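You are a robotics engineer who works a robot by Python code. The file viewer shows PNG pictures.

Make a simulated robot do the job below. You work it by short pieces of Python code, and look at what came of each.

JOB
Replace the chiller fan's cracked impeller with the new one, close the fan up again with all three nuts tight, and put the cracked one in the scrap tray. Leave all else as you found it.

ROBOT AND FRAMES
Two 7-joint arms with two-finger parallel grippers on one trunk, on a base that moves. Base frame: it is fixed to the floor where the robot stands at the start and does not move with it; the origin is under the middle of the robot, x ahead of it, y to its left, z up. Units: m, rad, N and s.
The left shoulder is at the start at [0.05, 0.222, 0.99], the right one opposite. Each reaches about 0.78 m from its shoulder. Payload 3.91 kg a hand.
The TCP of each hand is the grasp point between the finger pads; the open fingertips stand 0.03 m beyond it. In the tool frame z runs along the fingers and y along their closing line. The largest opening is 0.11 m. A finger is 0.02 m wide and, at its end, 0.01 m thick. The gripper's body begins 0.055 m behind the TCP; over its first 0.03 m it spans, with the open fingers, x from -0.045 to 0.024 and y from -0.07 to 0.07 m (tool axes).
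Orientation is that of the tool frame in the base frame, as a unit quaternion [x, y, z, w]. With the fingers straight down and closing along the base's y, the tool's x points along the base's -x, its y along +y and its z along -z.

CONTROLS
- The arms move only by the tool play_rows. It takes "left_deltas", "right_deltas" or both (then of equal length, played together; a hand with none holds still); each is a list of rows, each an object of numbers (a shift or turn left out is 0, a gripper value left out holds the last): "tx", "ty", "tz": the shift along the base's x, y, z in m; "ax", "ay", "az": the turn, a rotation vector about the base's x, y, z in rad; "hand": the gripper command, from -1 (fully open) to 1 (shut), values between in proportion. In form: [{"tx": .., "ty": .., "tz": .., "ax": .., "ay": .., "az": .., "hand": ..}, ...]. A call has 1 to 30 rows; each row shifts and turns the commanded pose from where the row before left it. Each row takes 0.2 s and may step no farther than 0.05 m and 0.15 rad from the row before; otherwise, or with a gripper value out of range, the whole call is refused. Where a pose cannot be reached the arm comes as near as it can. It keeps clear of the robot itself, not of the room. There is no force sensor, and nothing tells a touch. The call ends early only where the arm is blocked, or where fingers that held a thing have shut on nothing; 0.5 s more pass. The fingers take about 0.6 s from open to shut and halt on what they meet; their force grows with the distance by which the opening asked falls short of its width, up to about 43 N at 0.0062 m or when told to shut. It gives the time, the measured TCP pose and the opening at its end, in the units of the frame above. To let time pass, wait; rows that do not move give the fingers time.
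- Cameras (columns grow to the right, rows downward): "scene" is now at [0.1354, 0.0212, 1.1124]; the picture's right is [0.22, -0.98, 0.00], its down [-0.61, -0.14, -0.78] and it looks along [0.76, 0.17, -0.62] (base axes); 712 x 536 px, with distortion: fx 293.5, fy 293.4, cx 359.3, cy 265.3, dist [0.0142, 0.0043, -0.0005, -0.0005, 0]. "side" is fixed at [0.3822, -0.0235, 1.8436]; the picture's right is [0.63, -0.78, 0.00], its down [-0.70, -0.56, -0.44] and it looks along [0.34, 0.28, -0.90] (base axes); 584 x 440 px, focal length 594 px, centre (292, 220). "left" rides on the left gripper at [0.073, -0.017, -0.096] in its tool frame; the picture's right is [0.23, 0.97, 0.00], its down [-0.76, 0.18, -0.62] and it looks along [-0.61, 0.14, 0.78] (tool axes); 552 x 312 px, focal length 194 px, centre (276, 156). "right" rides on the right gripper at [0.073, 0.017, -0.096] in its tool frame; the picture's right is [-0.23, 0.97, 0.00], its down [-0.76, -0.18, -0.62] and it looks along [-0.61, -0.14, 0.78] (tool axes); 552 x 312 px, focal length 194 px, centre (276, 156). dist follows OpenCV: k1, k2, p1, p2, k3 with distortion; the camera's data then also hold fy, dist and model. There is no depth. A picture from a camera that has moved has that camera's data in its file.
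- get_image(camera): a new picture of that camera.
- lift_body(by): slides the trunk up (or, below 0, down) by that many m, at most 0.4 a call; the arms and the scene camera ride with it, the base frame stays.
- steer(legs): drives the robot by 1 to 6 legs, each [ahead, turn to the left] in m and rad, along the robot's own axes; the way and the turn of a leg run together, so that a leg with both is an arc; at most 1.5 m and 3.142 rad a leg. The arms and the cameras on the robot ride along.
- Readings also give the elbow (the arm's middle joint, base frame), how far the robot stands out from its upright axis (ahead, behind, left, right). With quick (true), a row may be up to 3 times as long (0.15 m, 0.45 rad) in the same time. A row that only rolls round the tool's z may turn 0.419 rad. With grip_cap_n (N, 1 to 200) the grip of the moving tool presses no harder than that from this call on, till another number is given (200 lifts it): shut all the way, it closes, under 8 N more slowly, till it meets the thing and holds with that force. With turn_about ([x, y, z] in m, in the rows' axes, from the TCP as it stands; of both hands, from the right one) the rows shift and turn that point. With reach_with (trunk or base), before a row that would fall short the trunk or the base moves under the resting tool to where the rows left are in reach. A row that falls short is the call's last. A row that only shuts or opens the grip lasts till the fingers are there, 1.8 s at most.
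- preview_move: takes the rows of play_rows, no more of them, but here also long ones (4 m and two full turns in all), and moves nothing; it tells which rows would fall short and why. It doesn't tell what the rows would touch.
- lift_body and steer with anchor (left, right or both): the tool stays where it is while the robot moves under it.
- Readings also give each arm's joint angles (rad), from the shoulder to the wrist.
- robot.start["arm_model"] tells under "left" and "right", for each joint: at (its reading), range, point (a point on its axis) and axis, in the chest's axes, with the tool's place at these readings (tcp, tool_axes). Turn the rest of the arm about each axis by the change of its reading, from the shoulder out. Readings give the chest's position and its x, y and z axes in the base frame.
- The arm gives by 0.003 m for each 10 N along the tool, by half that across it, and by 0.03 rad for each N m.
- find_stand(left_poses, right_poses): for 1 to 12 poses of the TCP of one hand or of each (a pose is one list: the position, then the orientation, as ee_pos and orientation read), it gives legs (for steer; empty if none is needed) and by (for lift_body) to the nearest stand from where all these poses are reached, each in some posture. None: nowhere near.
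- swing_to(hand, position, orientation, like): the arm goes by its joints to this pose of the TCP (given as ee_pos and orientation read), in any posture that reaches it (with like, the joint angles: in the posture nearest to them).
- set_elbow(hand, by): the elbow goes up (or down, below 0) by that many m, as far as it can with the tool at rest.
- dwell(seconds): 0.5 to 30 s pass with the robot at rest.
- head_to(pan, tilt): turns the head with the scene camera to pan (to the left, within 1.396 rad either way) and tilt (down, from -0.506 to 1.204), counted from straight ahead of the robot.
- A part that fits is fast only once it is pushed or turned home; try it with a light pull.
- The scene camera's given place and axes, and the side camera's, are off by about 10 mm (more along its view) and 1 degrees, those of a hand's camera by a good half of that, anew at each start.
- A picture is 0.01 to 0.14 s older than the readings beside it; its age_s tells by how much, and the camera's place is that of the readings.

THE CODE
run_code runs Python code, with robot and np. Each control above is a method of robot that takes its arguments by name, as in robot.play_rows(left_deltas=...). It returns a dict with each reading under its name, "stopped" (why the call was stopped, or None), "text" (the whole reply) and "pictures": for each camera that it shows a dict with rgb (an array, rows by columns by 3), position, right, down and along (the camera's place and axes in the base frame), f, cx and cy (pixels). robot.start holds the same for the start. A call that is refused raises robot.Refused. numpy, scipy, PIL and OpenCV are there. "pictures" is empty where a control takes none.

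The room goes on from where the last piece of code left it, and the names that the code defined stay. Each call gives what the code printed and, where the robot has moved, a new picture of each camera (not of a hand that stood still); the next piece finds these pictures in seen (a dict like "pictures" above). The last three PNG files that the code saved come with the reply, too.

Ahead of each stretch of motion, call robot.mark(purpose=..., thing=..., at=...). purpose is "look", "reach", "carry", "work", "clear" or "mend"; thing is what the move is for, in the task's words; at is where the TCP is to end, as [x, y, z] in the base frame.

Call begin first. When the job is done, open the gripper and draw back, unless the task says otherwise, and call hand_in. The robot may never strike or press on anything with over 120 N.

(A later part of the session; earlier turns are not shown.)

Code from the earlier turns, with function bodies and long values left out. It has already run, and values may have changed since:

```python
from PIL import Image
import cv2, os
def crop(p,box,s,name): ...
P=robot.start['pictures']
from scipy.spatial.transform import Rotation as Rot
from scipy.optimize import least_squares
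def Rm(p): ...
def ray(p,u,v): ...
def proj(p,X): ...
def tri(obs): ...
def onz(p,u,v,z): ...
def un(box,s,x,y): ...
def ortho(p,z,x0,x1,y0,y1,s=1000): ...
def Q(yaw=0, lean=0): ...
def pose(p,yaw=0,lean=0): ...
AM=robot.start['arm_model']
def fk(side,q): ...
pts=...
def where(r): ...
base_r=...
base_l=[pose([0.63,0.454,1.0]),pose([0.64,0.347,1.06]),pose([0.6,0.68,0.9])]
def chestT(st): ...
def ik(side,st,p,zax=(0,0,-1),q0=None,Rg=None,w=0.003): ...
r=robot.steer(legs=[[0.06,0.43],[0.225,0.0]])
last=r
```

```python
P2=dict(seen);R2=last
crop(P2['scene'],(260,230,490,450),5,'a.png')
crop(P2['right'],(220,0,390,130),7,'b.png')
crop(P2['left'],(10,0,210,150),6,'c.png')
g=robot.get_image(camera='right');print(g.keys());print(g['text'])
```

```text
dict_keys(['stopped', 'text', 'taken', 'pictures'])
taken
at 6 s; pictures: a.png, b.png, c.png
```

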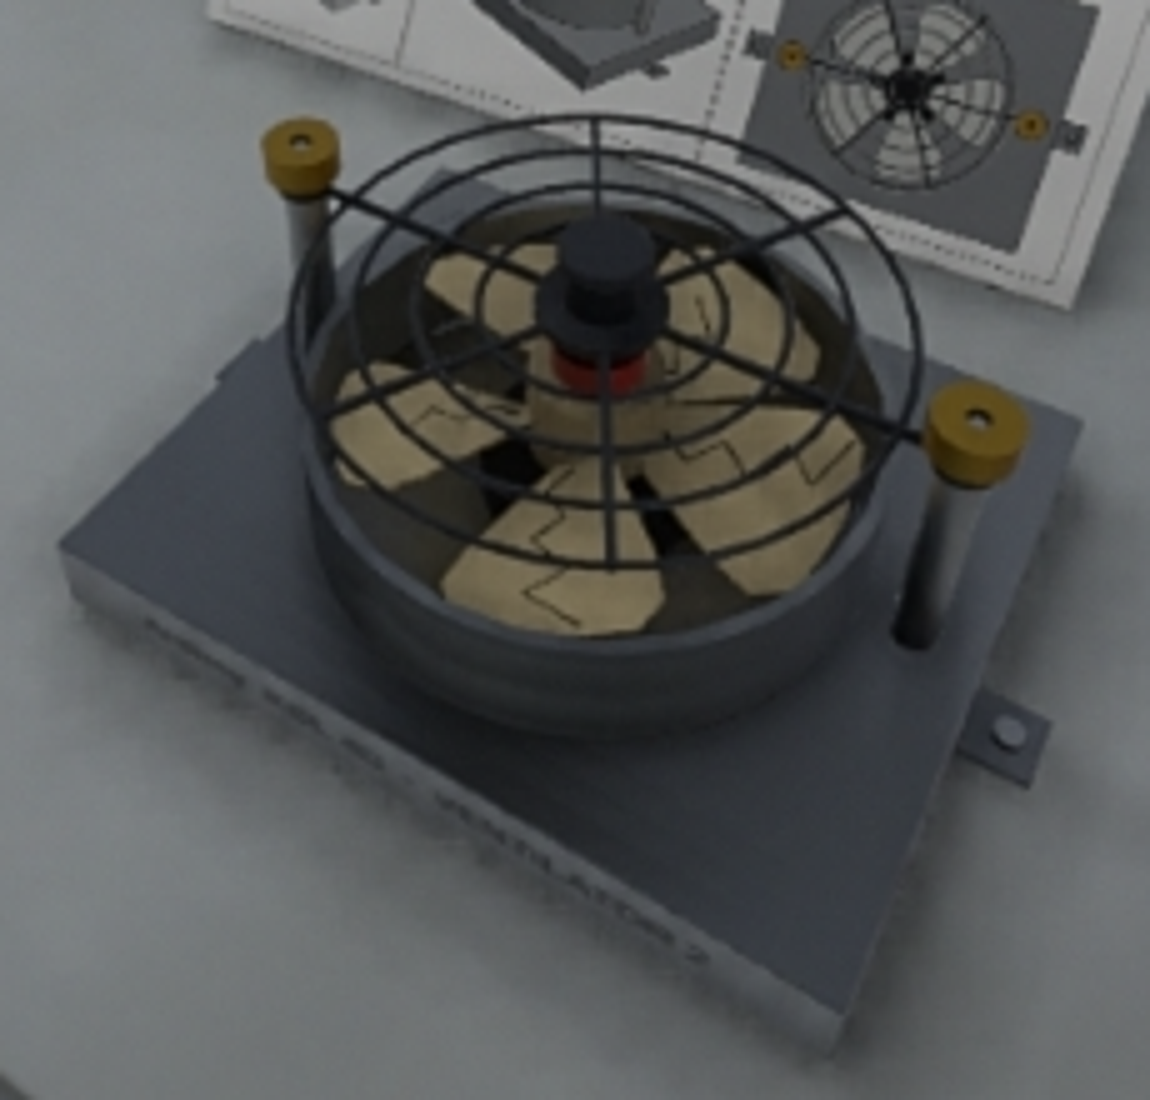

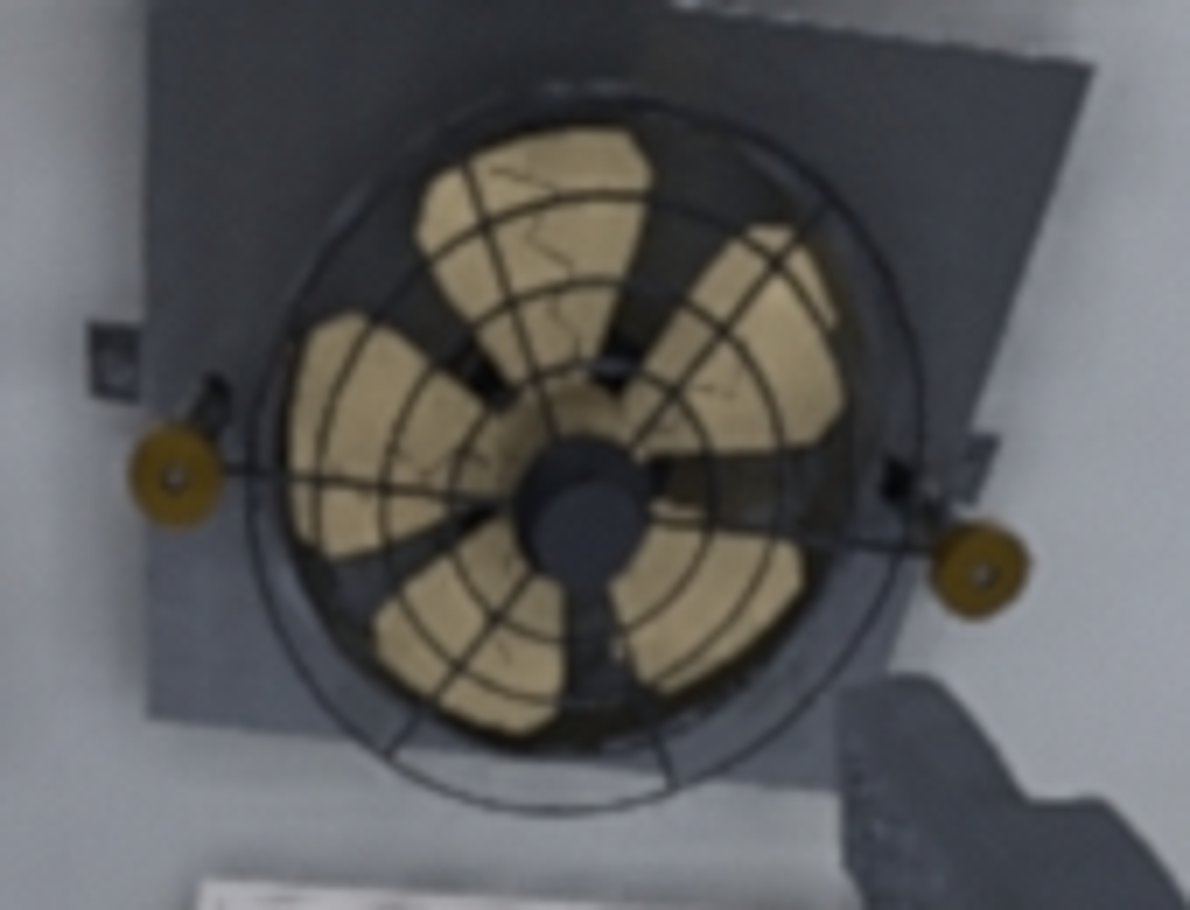

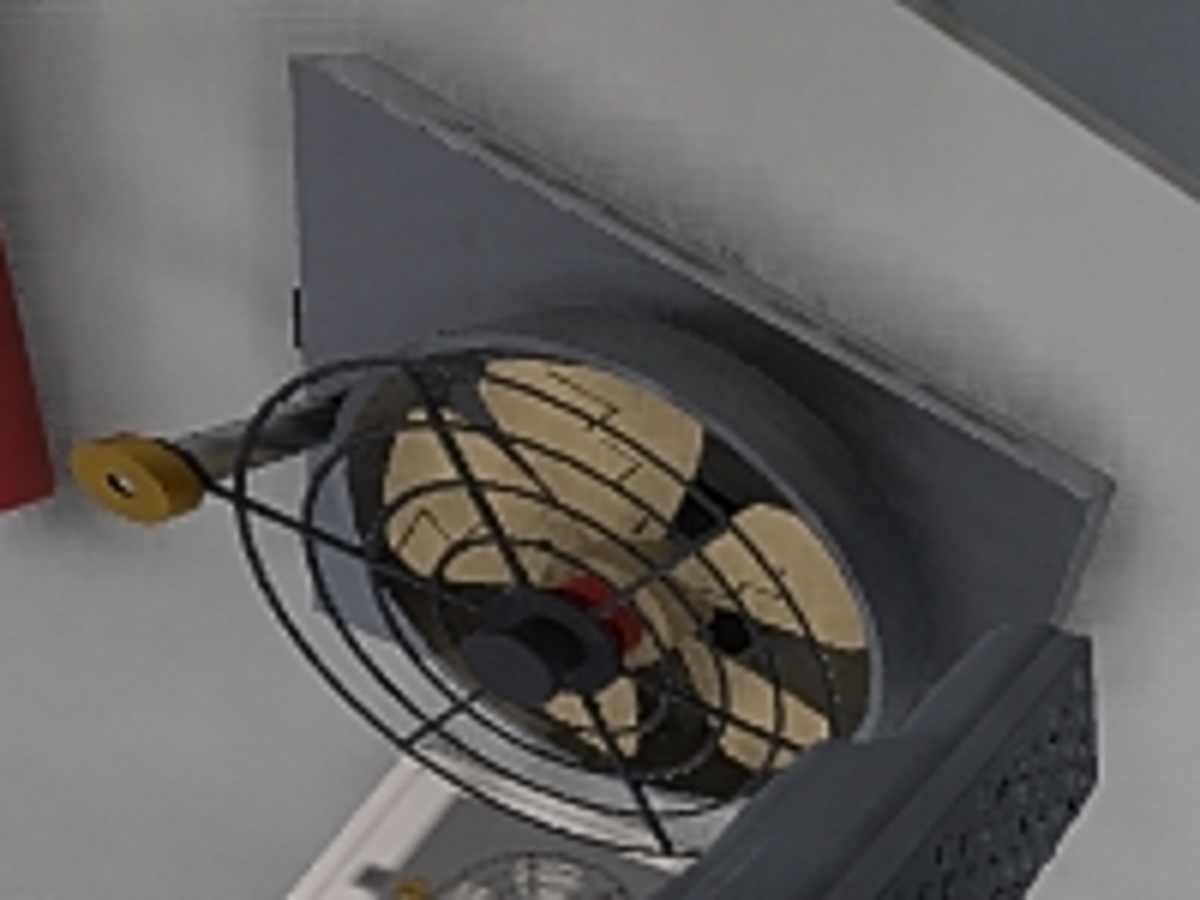

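```python
def multi(items,name,s=10,h=25,cols=4):
    tiles=[]
    for p,(u,v) in items:
        u=int(round(u));v=int(round(v))
        im=Image.fromarray(p['rgb']).crop((u-h,v-h,u+h,v+h)).resize((2*h*s,2*h*s),Image.BICUBIC)
        a=np.array(im).astype(float);a=np.clip(255*(a/255)**0.7,0,255).astype(np.uint8).copy()
        for k in range(u-h,u+h):
            if k%5==0:
                x=int((k-(u-h)+.5)*s);cv2.line(a,(x,0),(x,8),(255,255,0),1)
                if k%10==0: cv2.putText(a,str(k),(x-14,22),0,.45,(255,255,0),1)
                for l in range(v-h,v+h):
                    if l%5==0: cv2.circle(a,(x,int((l-(v-h)+.5)*s)),1,(0,255,255),-1)
        for l in range(v-h,v+h):
            if l%10==0:
                y=int((l-(v-h)+.5)*s);cv2.putText(a,str(l),(2,y+4),0,.45,(255,255,0),1)
        a[-2:]=255;a[:,-2:]=255
        tiles.append(a)
    cols=min(cols,len(tiles))
    while len(tiles)%cols: tiles.append(np.zeros_like(tiles[0]))
    Image.fromarray(np.vstack([np.hstack(tiles[i:i+cols]) for i in range(0,len(tiles),cols)])).save(name)
multi([(P2['scene'],(372,85)),(P2['scene'],(545,90)),(P2['right'],(188,145)),(P2['right'],(352,110)),(P2['left'],(180,118)),(P2['left'],(352,152))],'a.png',cols=3,s=9)
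crop(P2['scene'],(295,95,540,300),5,'b.png')
```

```text
at 6 s; pictures: a.png, b.png
```

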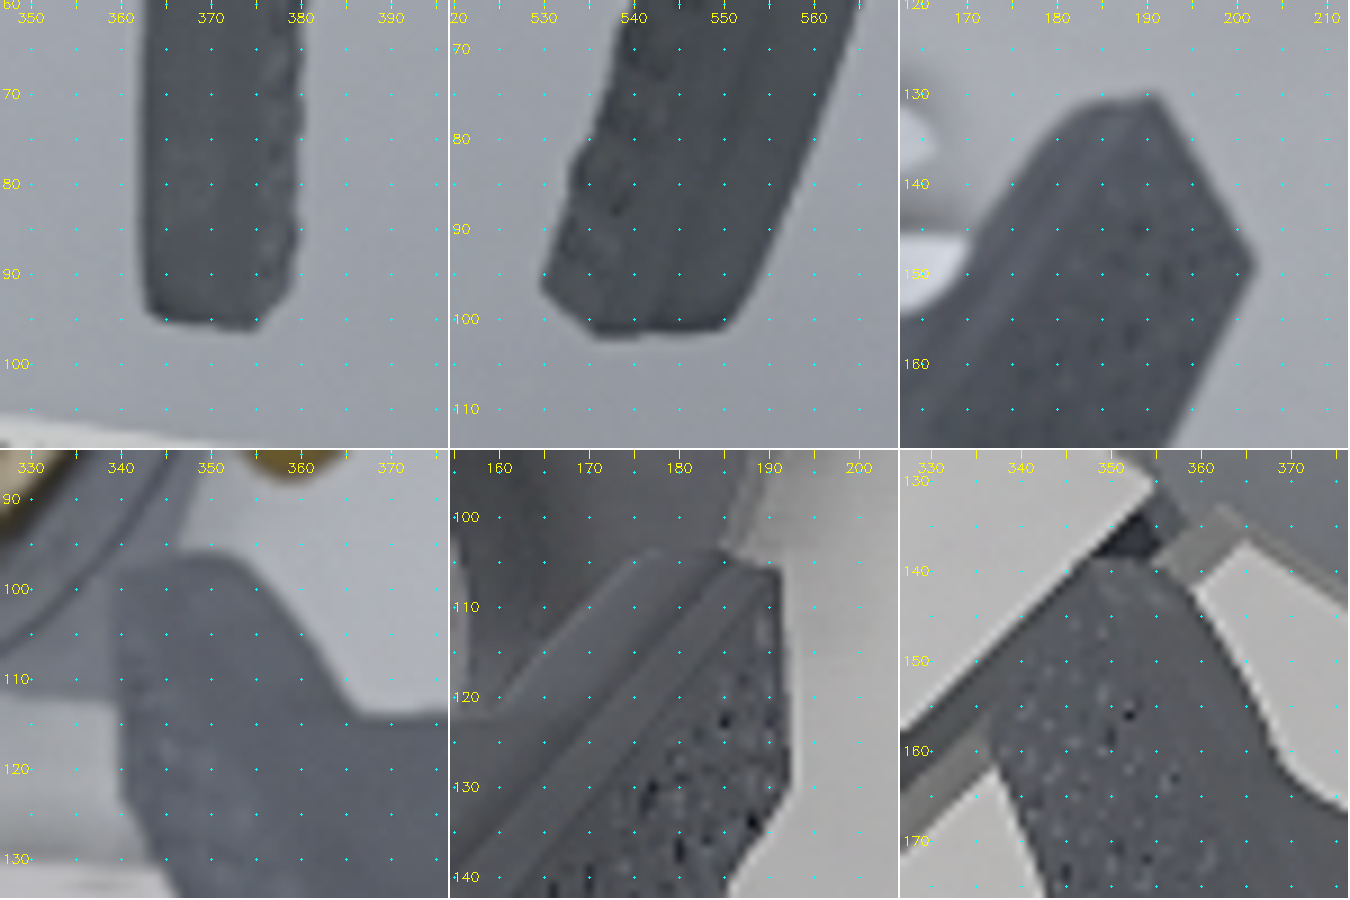

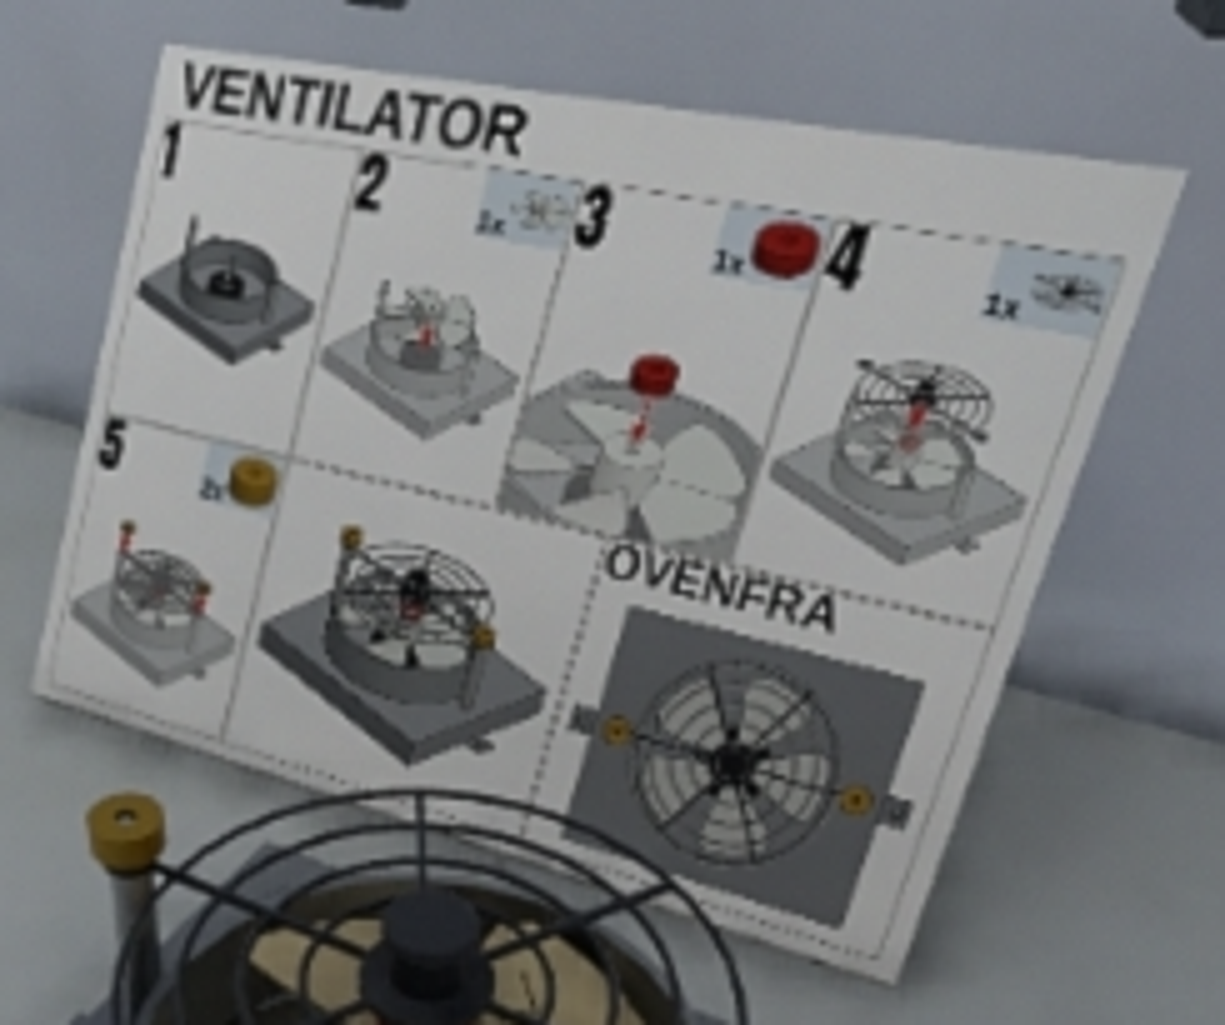

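```python
PICS={};OBS=[];TOBS=[]
def addpic(n,cam,p,old=False): PICS[n]=dict(cam=cam,p=p,old=old)
def ob(n,d,box=None,s=1,sig=0.4):
    for k,uv in d.items(): OBS.append((n,k,np.array(un(box,s,*uv) if box is not None else uv,float),sig))
def tob(n,r,side,d,sig=0.6):
    for sg,uv in d.items(): TOBS.append((n,np.array(r[side+'_ee_pos']),Rot.from_quat(r[side+'_orientation']),r[side+'_width'],sg,np.array(uv,float),sig,PICS[n]['cam']==side))
addpic('s0','scene',P['scene'],True);addpic('d0','side',P['side']);addpic('r0','right',P['right'],True)
addpic('s2','scene',P2['scene']);addpic('r2','right',P2['right']);addpic('l2','left',P2['left'])
ob('s0',{k:v[0] for k,v in pts.items() if v},(140,0),5);ob('d0',{k:v[1] for k,v in pts.items() if v},(110,140),5) if False else None
```

```text
Traceback (most recent call last):
  File "code10", line 10, in <module>
    ob('s0',{k:v[0] for k,v in pts.items() if v},(140,0),5);ob('d0',{k:v[1] for k,v in pts.items() if v},(110,140),5) if False else None
                               ^^^^^^^^^
AttributeError: 'numpy.ndarray' object has no attribute 'items'. Did you mean: 'item'?
at 6 s; pictures: none, as the robot has not moved
```

```python
OBS.clear();TOBS.clear()
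ob('s0',dict(nutL=(207,597),nutR=(801,620),knob=(494,587),FL=(68,978),FR=(812,1025),BR=(945,785),signTR=(955,77),signBR=(943,779),signTL=(60,66),signBL=(117,754)),(140,0),5)
ob('s0',dict(imp=(566,163)),(360,110),6)
ob('d0',dict(nutL=(275,211),nutR=(798,539),knob=(526,360),FL=(83,537),FR=(675,932),BR=(1025,443),BL=(457,99),gBL=(566,161),gBR=(777,290),gFL=(291,498)),(110,140),5)
ob('d0',dict(signTR=(1224,254),signBR=(940,988),signBL=(58,517)),(140,0),5)
ob('d0',dict(imp=(515,392)),(440,185),8)
ob('r0',dict(FR=(84,306),gFR=(503,439)),(380,60),5)
ob('s2',dict(nutL=(301,141),nutR=(979,418),knob=(606,247),FL=(58,546),FR=(846,1016),BR=(1084,422),BL=(443,169),gBL=(595,119),gBR=(848,208),gFL=(325,417),gFR=(611,567)),(260,230),5)
ob('s2',dict(signTL=(165,45),signTR=(1188,171),signBR=(897,985),signBL=(33,692)),(295,95),5)
ob('r2',dict(nutR=(174,479),nutL=(984,574),knob=(589,533),FL=(1097,66),BR=(146,715),gBL=(673,789),gBR=(385,755),gFL=(828,204)),(220,0),7)
ob('r2',dict(signBR=(200,880)),(220,0),7)
ob('l2',dict(nutR=(120,485),knob=(507,668),FR=(290,58),FL=(1089,502),gFR=(411,365),gBR=(404,746),gBL=(668,853),BR=(314,608)),(10,0),6)
tob('r2',R2,'right',{(1,-1):(191,130),(-1,-1):(202.3,149),(1,1):(338.7,97.5),(-1,1):(339.8,123)})
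tob('l2',R2,'left',{(1,-1):(191.3,105.7),(-1,-1):(192.7,130.5),(1,1):(347.7,138),(-1,1):(336,158)})
tob('s2',R2,'right',{(1,1):(375.3,96.3),(-1,1):(379,91),(1,-1):(536,102.3),(-1,-1):(529.5,96.5)},1.0)
CAMS=['scene','side','left','right'];CAL={c:np.zeros(6) for c in CAMS};PT={}
def cor(p,cam,extra=None,cal=None):
    c=(CAL if cal is None else cal)[cam].copy()
    if extra is not None: c=c+extra
    M=Rm(p);q=dict(p);q['position']=np.array(p['position'])+M.T@c[:3]
    M2=Rot.from_rotvec(c[3:]).as_matrix().T@M;q['right'],q['down'],q['along']=M2
    q['cx']=p['cx']-(0.5 if cam!='scene' else 0);q['cy']=p['cy']-(0.5 if cam!='scene' else 0)
    return q
EQZ=[('FL','FR'),('FR','BR'),('BR','BL'),('nutL','nutR'),('gBL','gBR'),('gBR','gFL'),('gFL','gFR'),('signBL','signBR')]
def BA(verbose=True):
    global PT,CAL,PCOR,FT
    names=sorted({o[1] for o in OBS});pn=list(PICS)
    X0=[PT[k] if k in PT else tri([(cor(PICS[o[0]]['p'],PICS[o[0]]['cam']),o[2]) for o in OBS if o[1]==k])[0] for k in names]
    x0=np.r_[np.concatenate([CAL[c] for c in CAMS]),np.zeros(3),0.009,0.03,np.zeros(6*len(pn)),np.ravel(X0)]
    byp={n:[o for o in OBS if o[0]==n] for n in pn}
    def unpack(x):
        cal={c:x[6*i:6*i+6] for i,c in enumerate(CAMS)};od=x[24:27];ft=x[27:29];ex=x[29:29+6*len(pn)].reshape(-1,6);X=dict(zip(names,x[29+6*len(pn):].reshape(-1,3)))
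        pc={}
        for n,e in zip(pn,ex):
            q=cor(PICS[n]['p'],PICS[n]['cam'],e,cal)
            if PICS[n]['old']:
                Rz=Rot.from_euler('z',od[2]).as_matrix();q['position']=Rz@q['position']+[od[0],od[1],0]
                for a in ('right','down','along'): q[a]=Rz@q[a]
            pc[n]=q
        return cal,od,ft,ex,X,pc
    def f(x,show=False):
        cal,od,ft,ex,X,pc=unpack(x);r=[]
        for c in CAMS:
            k=1 if c in('scene','side') else .55
            r.append(cal[c]/(k*np.array([.007,.007,.012,.012,.012,.012])))
        r+= [od/[.003,.003,.003],(ft-[.009,.03])/[.002,.0007],(ex/[.0005,.0005,.0005,.001,.001,.001]).ravel()]
        for n in pn:
            if not byp[n]: continue
            e=np.atleast_2d(proj(pc[n],[X[o[1]] for o in byp[n]]))-np.array([o[2] for o in byp[n]])
            r.append((e/np.array([o[3] for o in byp[n]])[:,None]).ravel())
            if show:
                for o,ee in zip(byp[n],e):
                    if np.abs(ee).max()>0.9: print('res',n,o[1],ee)
        for n,t,R,w,sg,uv,sig,own in TOBS:
            q=cor(PICS[n]['p'],PICS[n]['cam'],None,cal) if own else pc[n]
            e=proj(q,t+R.apply([sg[0]*ft[0],sg[1]*w/2,ft[1]]))-uv;r.append(e/sig)
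            if show and np.abs(e).max()>0.9: print('tip',n,sg,e)
        r.append(np.array([(X[a][2]-X[b][2])/.0003 for a,b in EQZ if a in X and b in X]))
        return np.concatenate(r)
    s=least_squares(f,x0,x_scale=0.001,loss='soft_l1',f_scale=2);f(s.x,True)
    CAL,od,FT,ex,PT,PCOR=unpack(s.x)
    sd=np.sqrt(np.diag(np.linalg.inv(s.jac.T@s.jac)))[29+6*len(pn):].reshape(-1,3)
    if verbose:
        print('cost',s.cost,'od',od,'tip',FT)
        for c in CAMS: print(c,CAL[c])
        for k,d in zip(names,sd): print(k,PT[k],d)
BA()
```

```text
cost 26.998223406819612 od [ 0.0001  0.003  -0.0002] tip [0.0097 0.0299]
scene [ 0.0017 -0.0053  0.0117 -0.0193  0.0037  0.0077]
side [ 0.0003 -0.0039 -0.0013 -0.0062  0.0037  0.0022]
left [ 0.004  -0.0048  0.0066  0.0047 -0.0055 -0.0054]
right [ 0.0087  0.0026  0.0005 -0.0026 -0.0013 -0.003 ]
BL [0.7406 0.4809 0.8818] [0.0021 0.0015 0.0018]
BR [0.7621 0.2254 0.8819] [0.002  0.0009 0.0018]
FL [0.5252 0.4617 0.8819] [0.0014 0.001  0.0018]
FR [0.5478 0.2064 0.8818] [0.0014 0.0008 0.0018]
gBL [0.7178 0.3949 0.9588] [0.0016 0.0009 0.0015]
gBR [0.7254 0.3062 0.9587] [0.0016 0.0008 0.0015]
gFL [0.5664 0.3808 0.9586] [0.0012 0.0008 0.0014]
gFR [0.5721 0.2934 0.9584] [0.0012 0.0007 0.0014]
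imp [ 0.9667 -0.0448  0.8808] [0.0034 0.002  0.0025]
knob [0.6446 0.3437 0.982 ] [0.0013 0.0007 0.0014]
nutL [0.6356 0.4504 0.9752] [0.0014 0.0011 0.0015]
nutR [0.654  0.2371 0.9752] [0.0014 0.0007 0.0014]
signBL [0.7854 0.6648 0.8576] [0.0025 0.0024 0.0023]
signBR [0.8384 0.2514 0.8576] [0.0025 0.0011 0.0023]
signTL [0.931  0.6806 1.1158] [0.0054 0.0047 0.0019]
signTR [0.9868 0.2702 1.1148] [0.0028 0.0014 0.0016]
at 6 s; pictures: none, as the robot has not moved
```

```python
def circ(c,r,z=None,n=60):
    a=np.linspace(0,2*np.pi,n);return np.c_[c[0]+r*np.cos(a),c[1]+r*np.sin(a),np.full(n,c[2] if z is None else z)]
def over(p,ctr,h,s,curves,gam=0.7):
    u,v=np.round(proj(p,ctr)).astype(int);box=(u-h,v-h,u+h,v+h)
    a=np.array(Image.fromarray(p['rgb']).crop(box).resize((2*h*s,2*h*s),Image.BICUBIC)).astype(float)
    a=np.clip(255*(a/255)**gam,0,255).astype(np.uint8).copy()
    cols=[(0,255,0),(0,255,255),(255,0,255),(255,255,0),(255,128,0),(255,255,255)]
    for i,C in enumerate(curves):
        for uv in np.atleast_2d(proj(p,C)):
            cv2.circle(a,(int((uv[0]-box[0]+.5)*s),int((uv[1]-box[1]+.5)*s)),1,cols[i%6],-1)
    return a
def save(tiles,name,cols=3):
    H=max(t.shape[0] for t in tiles);tiles=[cv2.resize(t,(H,H)) if t.shape[0]!=H else t for t in tiles];cols=min(cols,len(tiles))
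    while len(tiles)%cols: tiles.append(np.zeros_like(tiles[0]))
    Image.fromarray(np.vstack([np.hstack(tiles[i:i+cols]) for i in range(0,len(tiles),cols)])).save(name)
nR=PT['nutR'];nL=PT['nutL'];C0=(nR+nL)/2
cv=[circ(nR,.012),circ(nR,.012,nR[2]-.012),circ(nR,.007,.9566)]
kv=[circ(PT['knob'],.012),circ(C0,.018,.960),circ(C0,.013,.936),circ(C0,.02,.936)]
save([over(PCOR[n],nR-[0,0,.01],20,11,cv) for n in('s2','l2','s0')]+[over(PCOR[n],C0-[0,0,.015],31,7,kv) for n in('s2','l2','s0')],'a.png')
# table height from the base's lower corners
for n,box,s,uv,k in [('s2',(260,230),5,(832,1052),'FR'),('s0',(140,0),5,(814,1098),'FR'),('s0',(140,0),5,(105,1054),'FL'),('l2',(10,0),6,(368,55),'FR'),('s2',(260,230),5,(72,598),'FL')]:
    t=np.array(un(box,s,*uv));print(n,k,least_squares(lambda z:proj(PCOR[n],[*PT[k][:2],z[0]])-t,[0.85]).x)
ST=(0.2596,0.1049,0.428,1.139)
for q0 in ([1.72,0.6,-1.6,1.8,1.7,-1.6,0],):
    for yaw in (0.086-1.57,0.086,0.086+1.57):
        q,e,el=ik('left',ST,nL+[0,0,.1],q0=q0,Rg=Q(yaw));print('L',yaw,q,e,el)
for yaw in (0.086-1.57,0.086,0.086+1.57):
    q,e,el=ik('right',ST,nR+[0,0,.1],Rg=Q(yaw));print('R',yaw,q,e,el)
qa=np.array(R2['left_joint angles']);qb=ik('left',ST,nL+[0,0,.1],q0=[1.72,0.6,-1.6,1.8,1.7,-1.6,0],Rg=Q(0.086))[0]
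c,Rc=chestT(ST)
for s in np.linspace(0,1,9):
    t,R,pp,_=fk('left',qa+(qb-qa)*s);print(round(s,2),Rc@t+c,(Rc@R)[:,2],Rc@pp[3]+c)
```

```text
s2 FR [0.8591]
s0 FR [0.8546]
s0 FL [0.8537]
l2 FR [0.8519]
s2 FL [0.8549]
L -1.484 [ 1.8087  0.5891 -1.505   1.4892  1.7553 -1.782  -0.9856] 6.008568319597315e-05 [0.3794 0.5674 1.2011]
L 0.086 [ 1.8669  0.59   -1.5916  1.4885  1.8059 -1.7332  0.5732] 2.361863050655386e-05 [0.376  0.566  1.2139]
L 1.6560000000000001 [ 1.966   0.5824 -1.7391  1.4885  1.8934 -1.6511  2.1191] 8.80450525941141e-05 [0.3707 0.5617 1.2357]
R -1.484 [ 2.0735  0.3624 -1.782   1.661  -1.1062  1.5136  0.005 ] 0.00011491135048454376 [ 0.6628 -0.0513  1.2727]
R 0.086 [ 1.8745  0.3785 -1.5331  1.6612 -1.2743  1.6918 -1.4934] 5.4211713839338985e-05 [ 0.6816 -0.0473  1.2246]
R 1.6560000000000001 [ 1.5567  0.3053 -1.1315  1.6662 -1.5421  2.0052 -3.002 ] 0.0015695352295930015 [ 0.6906 -0.0221  1.1434]
0.0 [0.3475 0.5697 1.2486] [-0.0008  0.0011 -1.    ] [0.0876 0.5294 1.3197]
0.12 [0.3322 0.612  1.2091] [ 0.1348 -0.1462 -0.98  ] [0.0649 0.5562 1.2612]
0.25 [0.3442 0.6349 1.1591] [ 0.2247 -0.2851 -0.9318] [0.0692 0.5814 1.2026]
0.38 [0.383  0.6362 1.1122] [ 0.254  -0.4027 -0.8794] [0.0989 0.6031 1.1538]
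0.5 [0.4398 0.616  1.0785] [ 0.2234 -0.4796 -0.8486] [0.1487 0.6186 1.1228]
0.62 [0.5018 0.5784 1.0613] [ 0.1508 -0.4928 -0.8569] [0.2103 0.6251 1.1144]
0.75 [0.5578 0.5313 1.0577] [ 0.0675 -0.4214 -0.9044] [0.2743 0.6195 1.1294]
0.88 [0.6023 0.4852 1.063 ] [ 0.0087 -0.2545 -0.967 ] [0.3319 0.6001 1.1646]
1.0 [0.6356 0.4505 1.0752] [ 0. -0. -1.] [0.376  0.566  1.2139]
at 6 s; pictures: a.png
```

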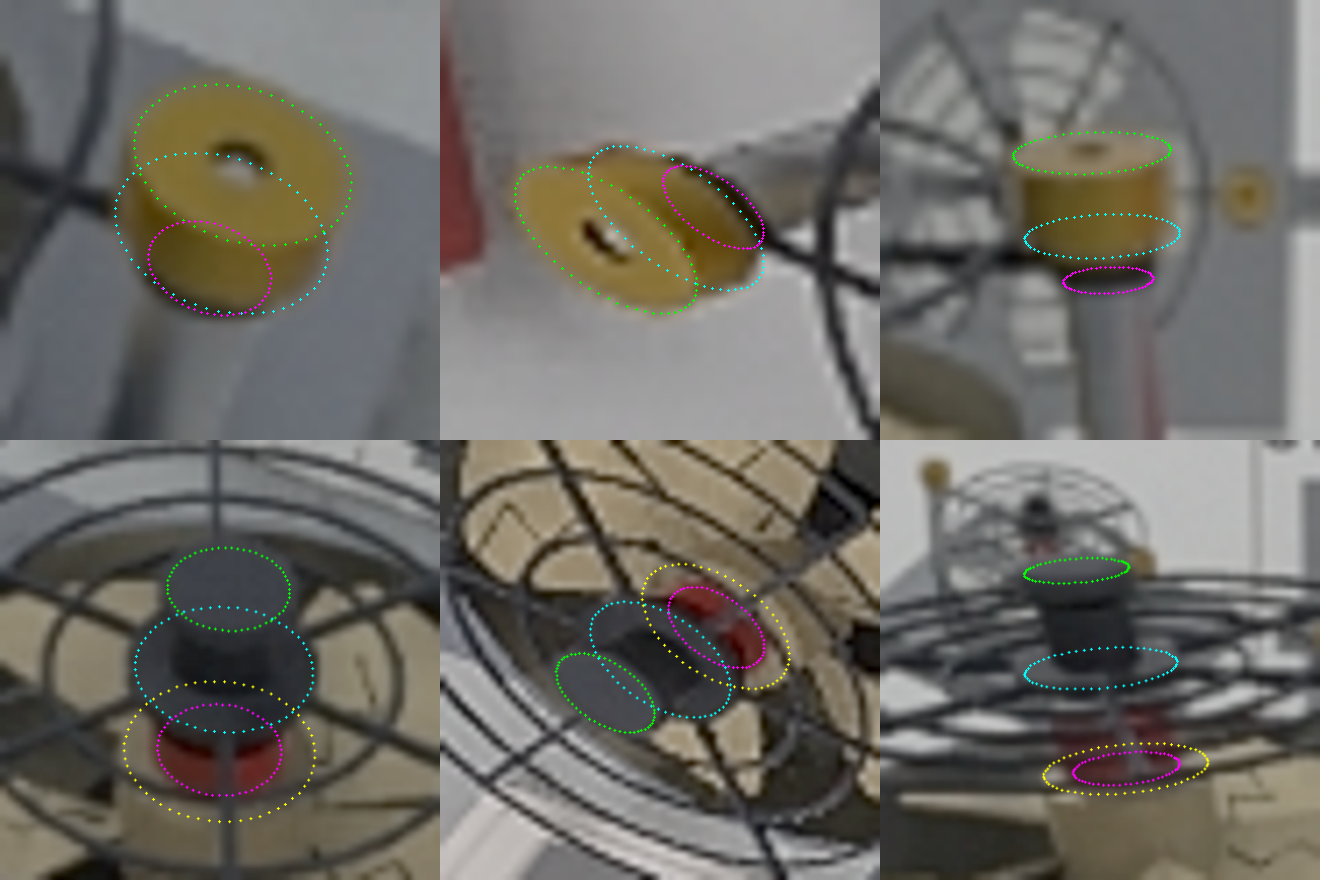

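```python
from scipy.interpolate import PchipInterpolator
def yaw_of(q):
    R=(Rot.from_quat(q)*Rot.from_quat([0,1,0,0]).inv());e=R.as_euler('ZYX');return e[0]
def wrap(a): return (a+np.pi)%(2*np.pi)-np.pi
def H(w): return float(np.clip(1-2*w/0.11,-1,1))
# commanded state: x,y,z,yaw,width
CMD={'right':np.array([*R2['right_ee_pos'],0.428,0.11]),'left':np.array([*R2['left_ee_pos'],0.428,0.11])}
LOG=[]
def report(r,sides=('left','right')):
    for s in sides:
        p=np.array(r[s+'_ee_pos']);R=Rot.from_quat(r[s+'_orientation'])
        print(s,'pos',p,'err mm',np.round((p-CMD[s][:3])*1000,1),'yaw %.3f err %.3f'%(CMD[s][3],wrap(yaw_of(r[s+'_orientation'])-CMD[s][3])),'tilt',np.round(R.apply([0,0,1])[:2],3),'w',r[s+'_width'],'q',r[s+'_joint angles'])
    print('t',r['time'],'stopped',r['stopped'],'chest',r['chest position'])
def path(side,wps,n=None,v=0.04,w=0.145,ease=True):
    W=np.vstack([CMD[side]]+[np.array(a,float) for a in wps])
    d=np.maximum(np.maximum(np.linalg.norm(np.diff(W[:,:3],axis=0),axis=1)/v,np.abs(np.diff(W[:,3]))/w),0.3)
    s=np.r_[0,np.cumsum(d)];f=PchipInterpolator(s,W,axis=0)
    N=n or max(2,int(np.ceil(s[-1])))
    while True:
        k=np.arange(N);wt=np.minimum(1,np.minimum(k+1,N-k)/2.5) if ease else np.ones(N)
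        T=f(np.r_[0,np.cumsum(wt)]/wt.sum()*s[-1]);dd=np.diff(T,axis=0)
        if np.linalg.norm(dd[:,:3],axis=1).max()<=v*1.02 and np.abs(dd[:,3]).max()<=w*1.02: return T
        N+=1
def rows(T):
    out=[]
    for a,b in zip(T[:-1],T[1:]):
        d=b-a;r={k:float(x) for k,x in zip(('tx','ty','tz','az'),d[:4]) if abs(x)>1e-9}
        if abs(d[4])>1e-9: r['hand']=H(b[4])
        out.append(r or {'tx':0.0})
    return out
def play(Ts,preview=False,quiet=False,**kw):
    global last
    N=max(len(T) for T in Ts.values())
    Ts={s:np.vstack([T]+[T[-1:]]*(N-len(T))) for s,T in Ts.items()}
    if preview:
        ix=np.unique(np.round(np.linspace(0,N-1,min(N,31))).astype(int))
        print(N-1,'rows:',robot.preview_move(**{s+'_deltas':rows(T[ix]) for s,T in Ts.items()})['text']);return
    for i in range(0,N-1,30):
        r=robot.play_rows(**{s+'_deltas':rows(T[i:i+31]) for s,T in Ts.items()},**kw);last=r
        for s,T in Ts.items(): CMD[s]=T[i:i+31][-1].copy()
        LOG.append(({s:c.copy() for s,c in CMD.items()},r))
        if r['stopped']: print(r['text']);raise RuntimeError('stopped: '+str(r['stopped']))
    if not quiet: report(r,list(Ts))
    return r
def go(left=None,right=None,n=None,v=0.04,w=0.145,ease=True,**kw):
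    A={s:a for s,a in(('left',left),('right',right)) if a is not None}
    N=max(len(path(s,a,n,v,w,ease)) for s,a in A.items())-1
    return play({s:path(s,a,N,v,w,ease) for s,a in A.items()},**kw)
def mark(p,t,at): robot.mark(purpose=p,thing=t,at=[float(a) for a in at[:3]])
def snap(*c): return {k:robot.get_image(camera=k)['pictures'][k] for k in (c or CAMS)}
go(right=[[0.8,0.1,1.1,0.2,.11],[0.967,-0.045,0.98,0,.11],[0.967,-0.045,0.895,0,.11]],preview=True)
go(right=[[nR[0],nR[1],1.075,-2.4,.048]],preview=True)
mark('reach','right guard nut',[nR[0],nR[1],0.995])
r=go(right=[[nR[0],nR[1],1.075,-2.4,.048]]);print(r['pictures'].keys())
mark('reach','left guard nut',[nL[0],nL[1],0.995])
tl=[float(nL[0]),float(nL[1]),1.075]
r=robot.swing_to(hand='left',position=tl,orientation=[float(a) for a in Q(-1.6).as_quat()],like=[1.87,0.59,-1.59,1.49,1.8,-1.73,-1.11]);last=r
CMD['left']=np.array([*tl,-1.6,.11]);report(r);LOG.append(({s:c.copy() for s,c in CMD.items()},r))
```

```text
21 rows: every row is in reach
21 rows: every row is in reach
right pos [0.6538 0.2386 1.0738] err mm [-0.2  1.5 -1.2] yaw -2.400 err 0.001 tilt [-0.003  0.003] w 0.0488 q [2.363, 0.244, -2.157, 1.663, -0.794, 1.257, 0.738]
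t 10.3 stopped None chest [0.2599, 0.1049, 1.1393]
dict_keys([])
left pos [0.6361 0.4509 1.0745] err mm [ 0.5  0.5 -0.5] yaw -1.600 err 0.001 tilt [0.001 0.001] w 0.1097 q [1.857, 0.59, -1.574, 1.491, 1.796, -1.744, -1.11]
right pos [0.654  0.2388 1.0737] err mm [-0.   1.7 -1.3] yaw -2.400 err 0.006 tilt [-0.005  0.002] w 0.0488 q [2.358, 0.248, -2.149, 1.66, -0.799, 1.264, 0.738]
t 14.2 stopped None chest [0.2598, 0.1047, 1.1382]
at 14 s; pictures: scene, right, left, side
```

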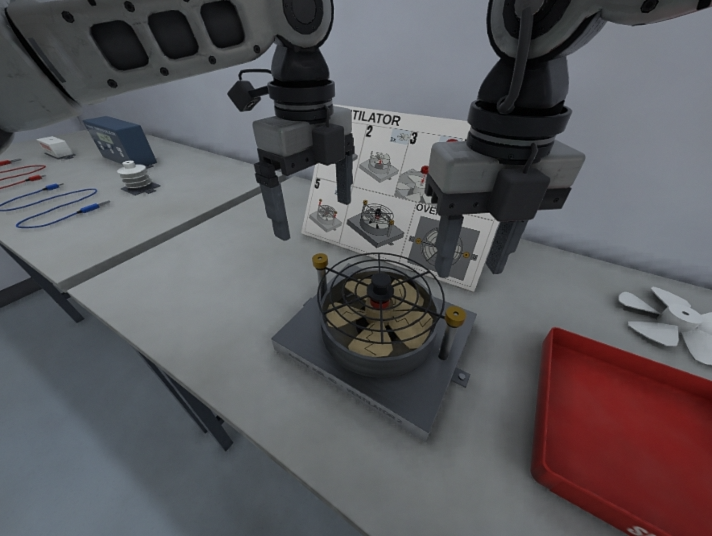

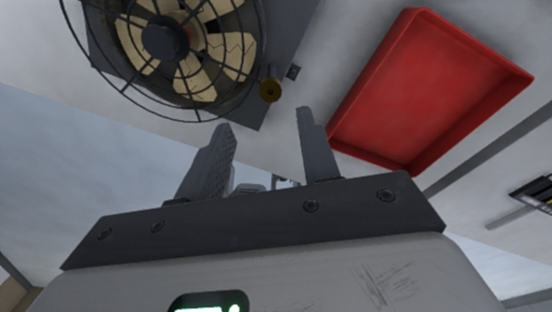

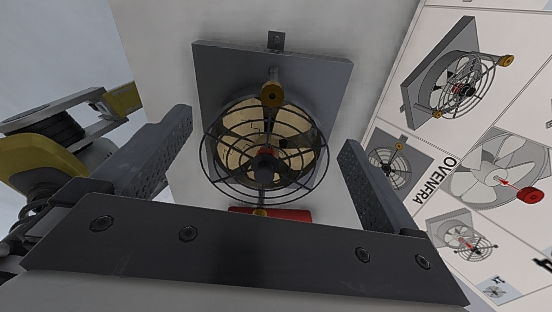

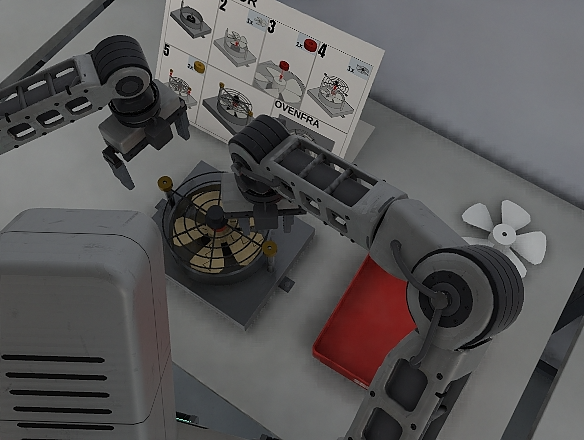

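```python
P3=dict(seen);R3=last
def cropg(p,box,s,name,g=0.7):
    im=Image.fromarray(p['rgb']).crop(box);a=np.array(im.resize((int(im.width*s),int(im.height*s)),Image.BICUBIC))/255
    Image.fromarray((255*a**g).astype(np.uint8)).save(name)
cropg(P3['right'],(50,0,330,160),5,'a.png')
cropg(P3['left'],(180,20,370,230),5,'b.png')
cropg(P3['scene'],(255,170,535,340),5,'c.png')
```

```text
at 14 s; pictures: a.png, b.png, c.png
```

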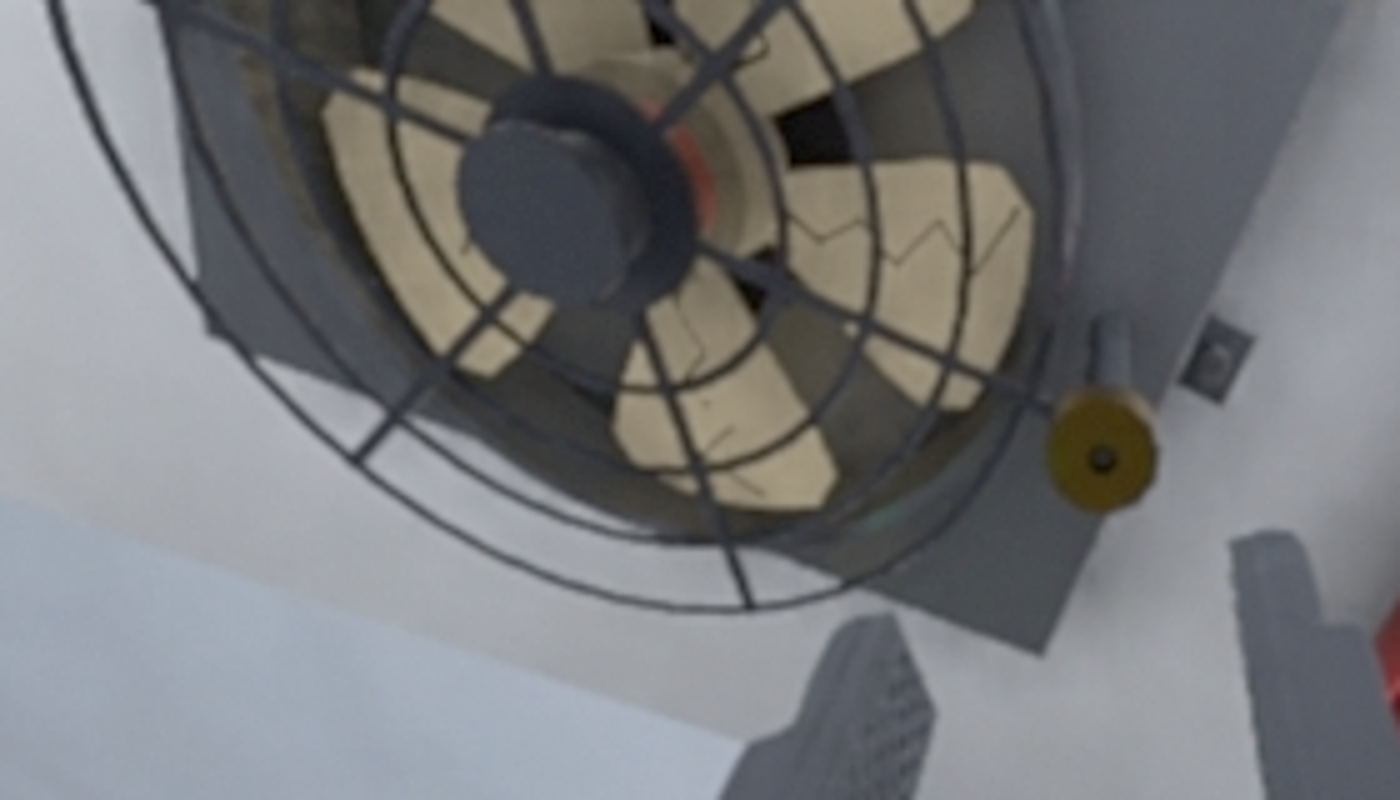

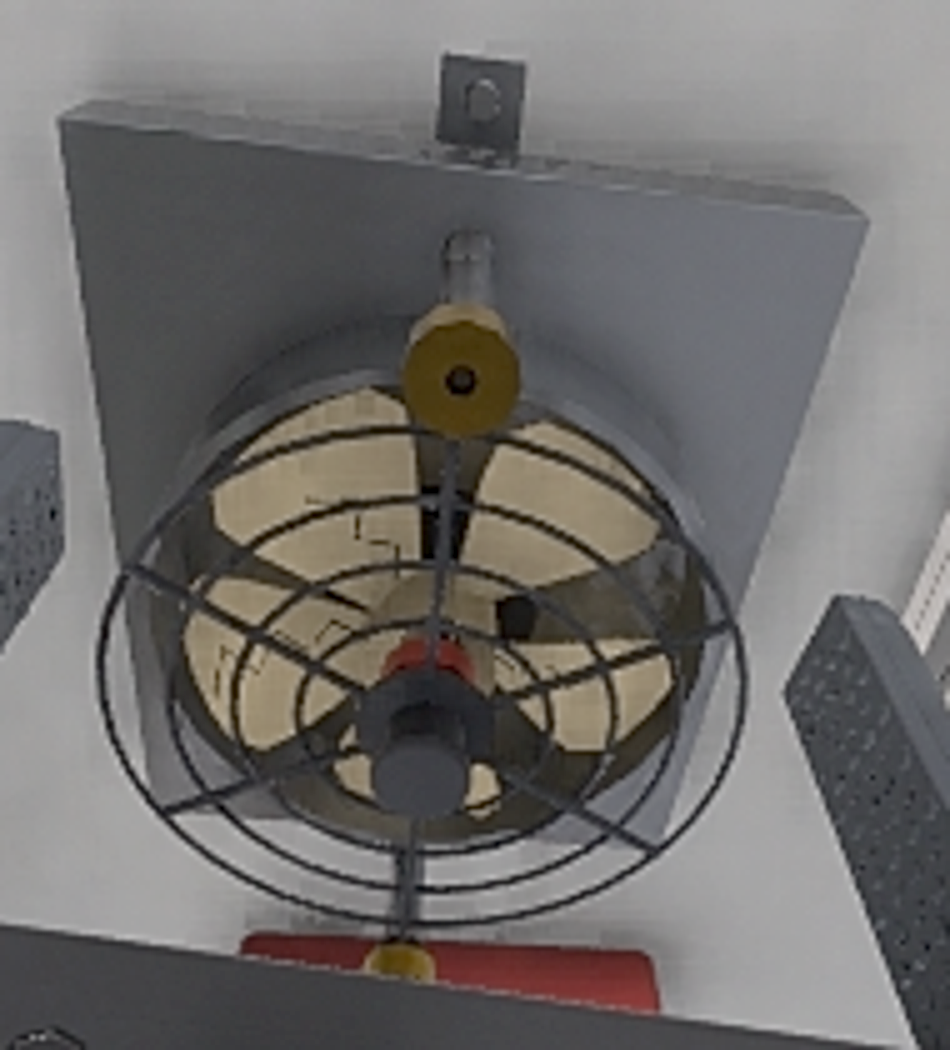

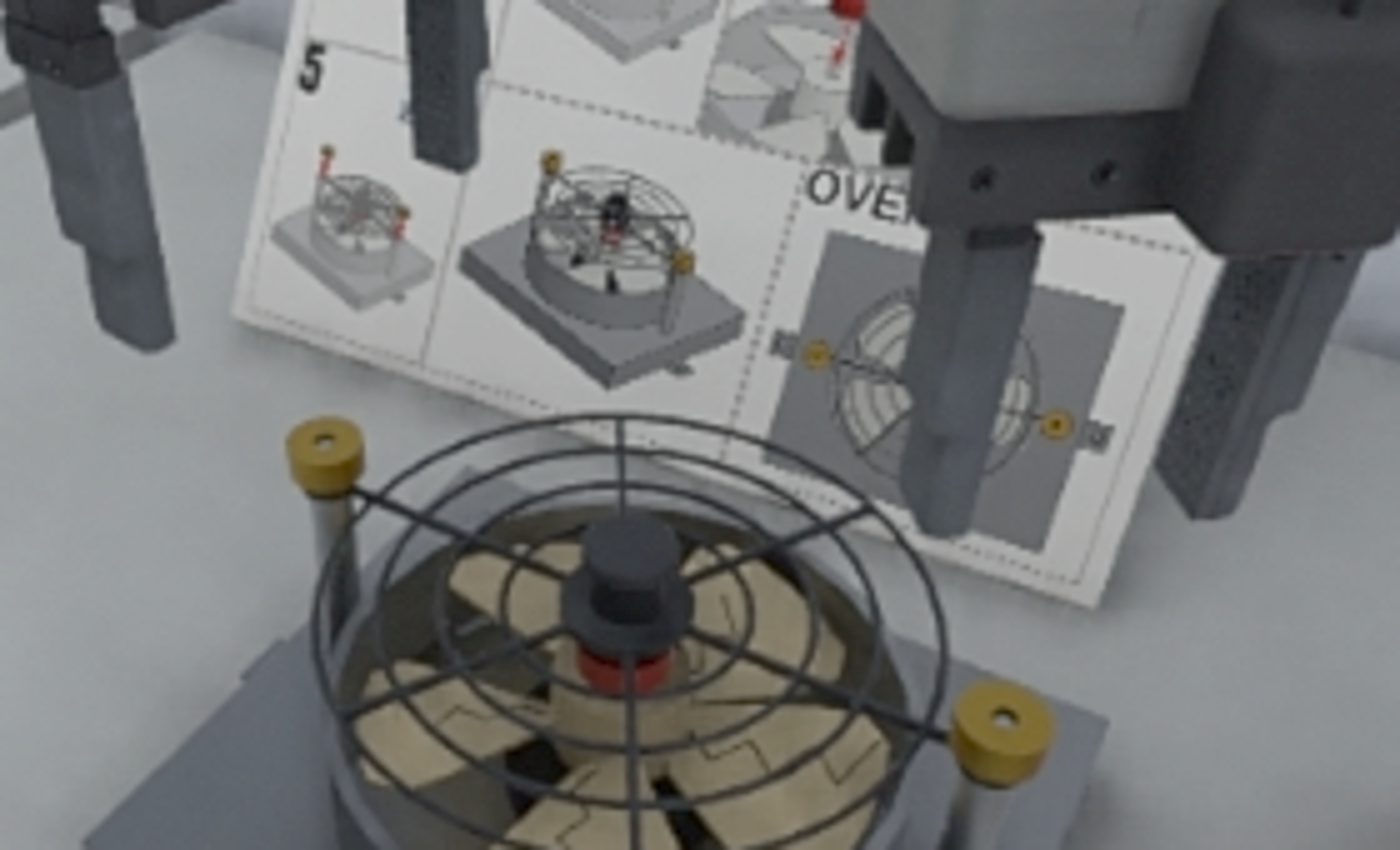

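```python
addpic('r3','right',P3['right']);addpic('l3','left',P3['left']);addpic('s3','scene',P3['scene'])
ob('r3',dict(nutR=(1102,459),knob=(541,211),FL=(207,332),FR=(1043,658),gFL=(357,461),gFR=(748,608)),(50,0),5)
ob('l3',dict(nutL=(460,381),knob=(419,783),FL=(59,121),BL=(869,219),gFL=(125,569),gFR=(163,810),gBL=(734,624),gBR=(653,853)),(180,20),5)
ob('s3',dict(nutL=(325,440),nutR=(1004,717),BR=(1109,720),gBL=(620,418),gBR=(872,507),gFL=(348,716),signBR=(1096,609),signBL=(231,316)),(255,170),5)
tob('r3',R3,'right',{(1,-1):un((50,0),5,892,612),(-1,-1):un((50,0),5,938,710),(1,1):un((50,0),5,1229,541)})
tob('s3',R3,'left',{(1,1):un((255,170),5,413,157),(-1,1):un((255,170),5,462,175)},1.0)
tob('s3',R3,'right',{(1,1):un((255,170),5,1153,466),(-1,1):un((255,170),5,1192,521)},1.0)
BA()
go(left=[[*PT['nutL'][:2],1.025,-3.2,.044]],right=[[*PT['nutR'][:2],1.025,-4.1,.044]],preview=True)
```

```text
res r3 gFL [ 0.0925 -0.9377]
res l3 gFL [1.3102 0.2705]
tip r2 (1, -1) [0.9835 0.9171]
tip r2 (-1, -1) [0.9536 1.2827]
tip r2 (1, 1) [0.2436 2.5443]
tip r2 (-1, 1) [-0.1687  1.0369]
tip s2 (1, 1) [ 1.0547 -0.9735]
tip s2 (-1, 1) [ 1.3302 -0.4231]
tip s2 (1, -1) [-0.5404 -1.5631]
tip s2 (-1, -1) [-0.2038 -1.2759]
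tip r3 (1, -1) [ 0.1858 -3.1538]
tip r3 (-1, -1) [-0.0502 -1.8514]
tip r3 (1, 1) [-1.8688 -3.0069]
tip s3 (-1, 1) [-1.0796  0.0274]
tip s3 (1, 1) [-1.1525  0.2102]
tip s3 (-1, 1) [-1.3732  0.1605]
cost 92.88310574029674 od [-0.0008  0.0013  0.    ] tip [0.0095 0.0299]
scene [ 0.0008 -0.0043  0.0107 -0.0214  0.0059  0.007 ]
side [-0.0018 -0.0028 -0.0049 -0.0064  0.0067  0.0019]
left [ 0.0039 -0.0047  0.0061  0.0043 -0.0048 -0.0032]
right [ 0.0089  0.0015 -0.0003 -0.0034 -0.004  -0.0036]
BL [0.7411 0.4809 0.8789] [0.0008 0.0008 0.0012]
BR [0.7629 0.2242 0.8789] [0.0008 0.0006 0.0012]
FL [0.5251 0.4615 0.8789] [0.0006 0.0006 0.0011]
FR [0.5475 0.2055 0.8789] [0.0006 0.0005 0.0011]
gBL [0.718  0.3946 0.9571] [0.0006 0.0005 0.001 ]
gBR [0.7253 0.3056 0.9572] [0.0006 0.0005 0.001 ]
gFL [0.5647 0.3802 0.9572] [0.0005 0.0005 0.001 ]
gFR [0.5714 0.2929 0.9569] [0.0005 0.0004 0.001 ]
imp [ 0.9687 -0.0478  0.8783] [0.0023 0.0015 0.0021]
knob [0.645  0.3433 0.9794] [0.0005 0.0004 0.001 ]
nutL [0.6355 0.4506 0.9731] [0.0005 0.0005 0.001 ]
nutR [0.6537 0.2363 0.9732] [0.0005 0.0004 0.001 ]
signBL [0.7864 0.6657 0.8541] [0.0015 0.0017 0.0017]
signBR [0.84   0.2502 0.8542] [0.0014 0.0008 0.0017]
signTL [0.9349 0.6837 1.1131] [0.0048 0.0043 0.0015]
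signTR [0.9889 0.2696 1.1133] [0.0018 0.0011 0.0013]
14 rows: every row is in reach
at 14 s; pictures: scene, side
```

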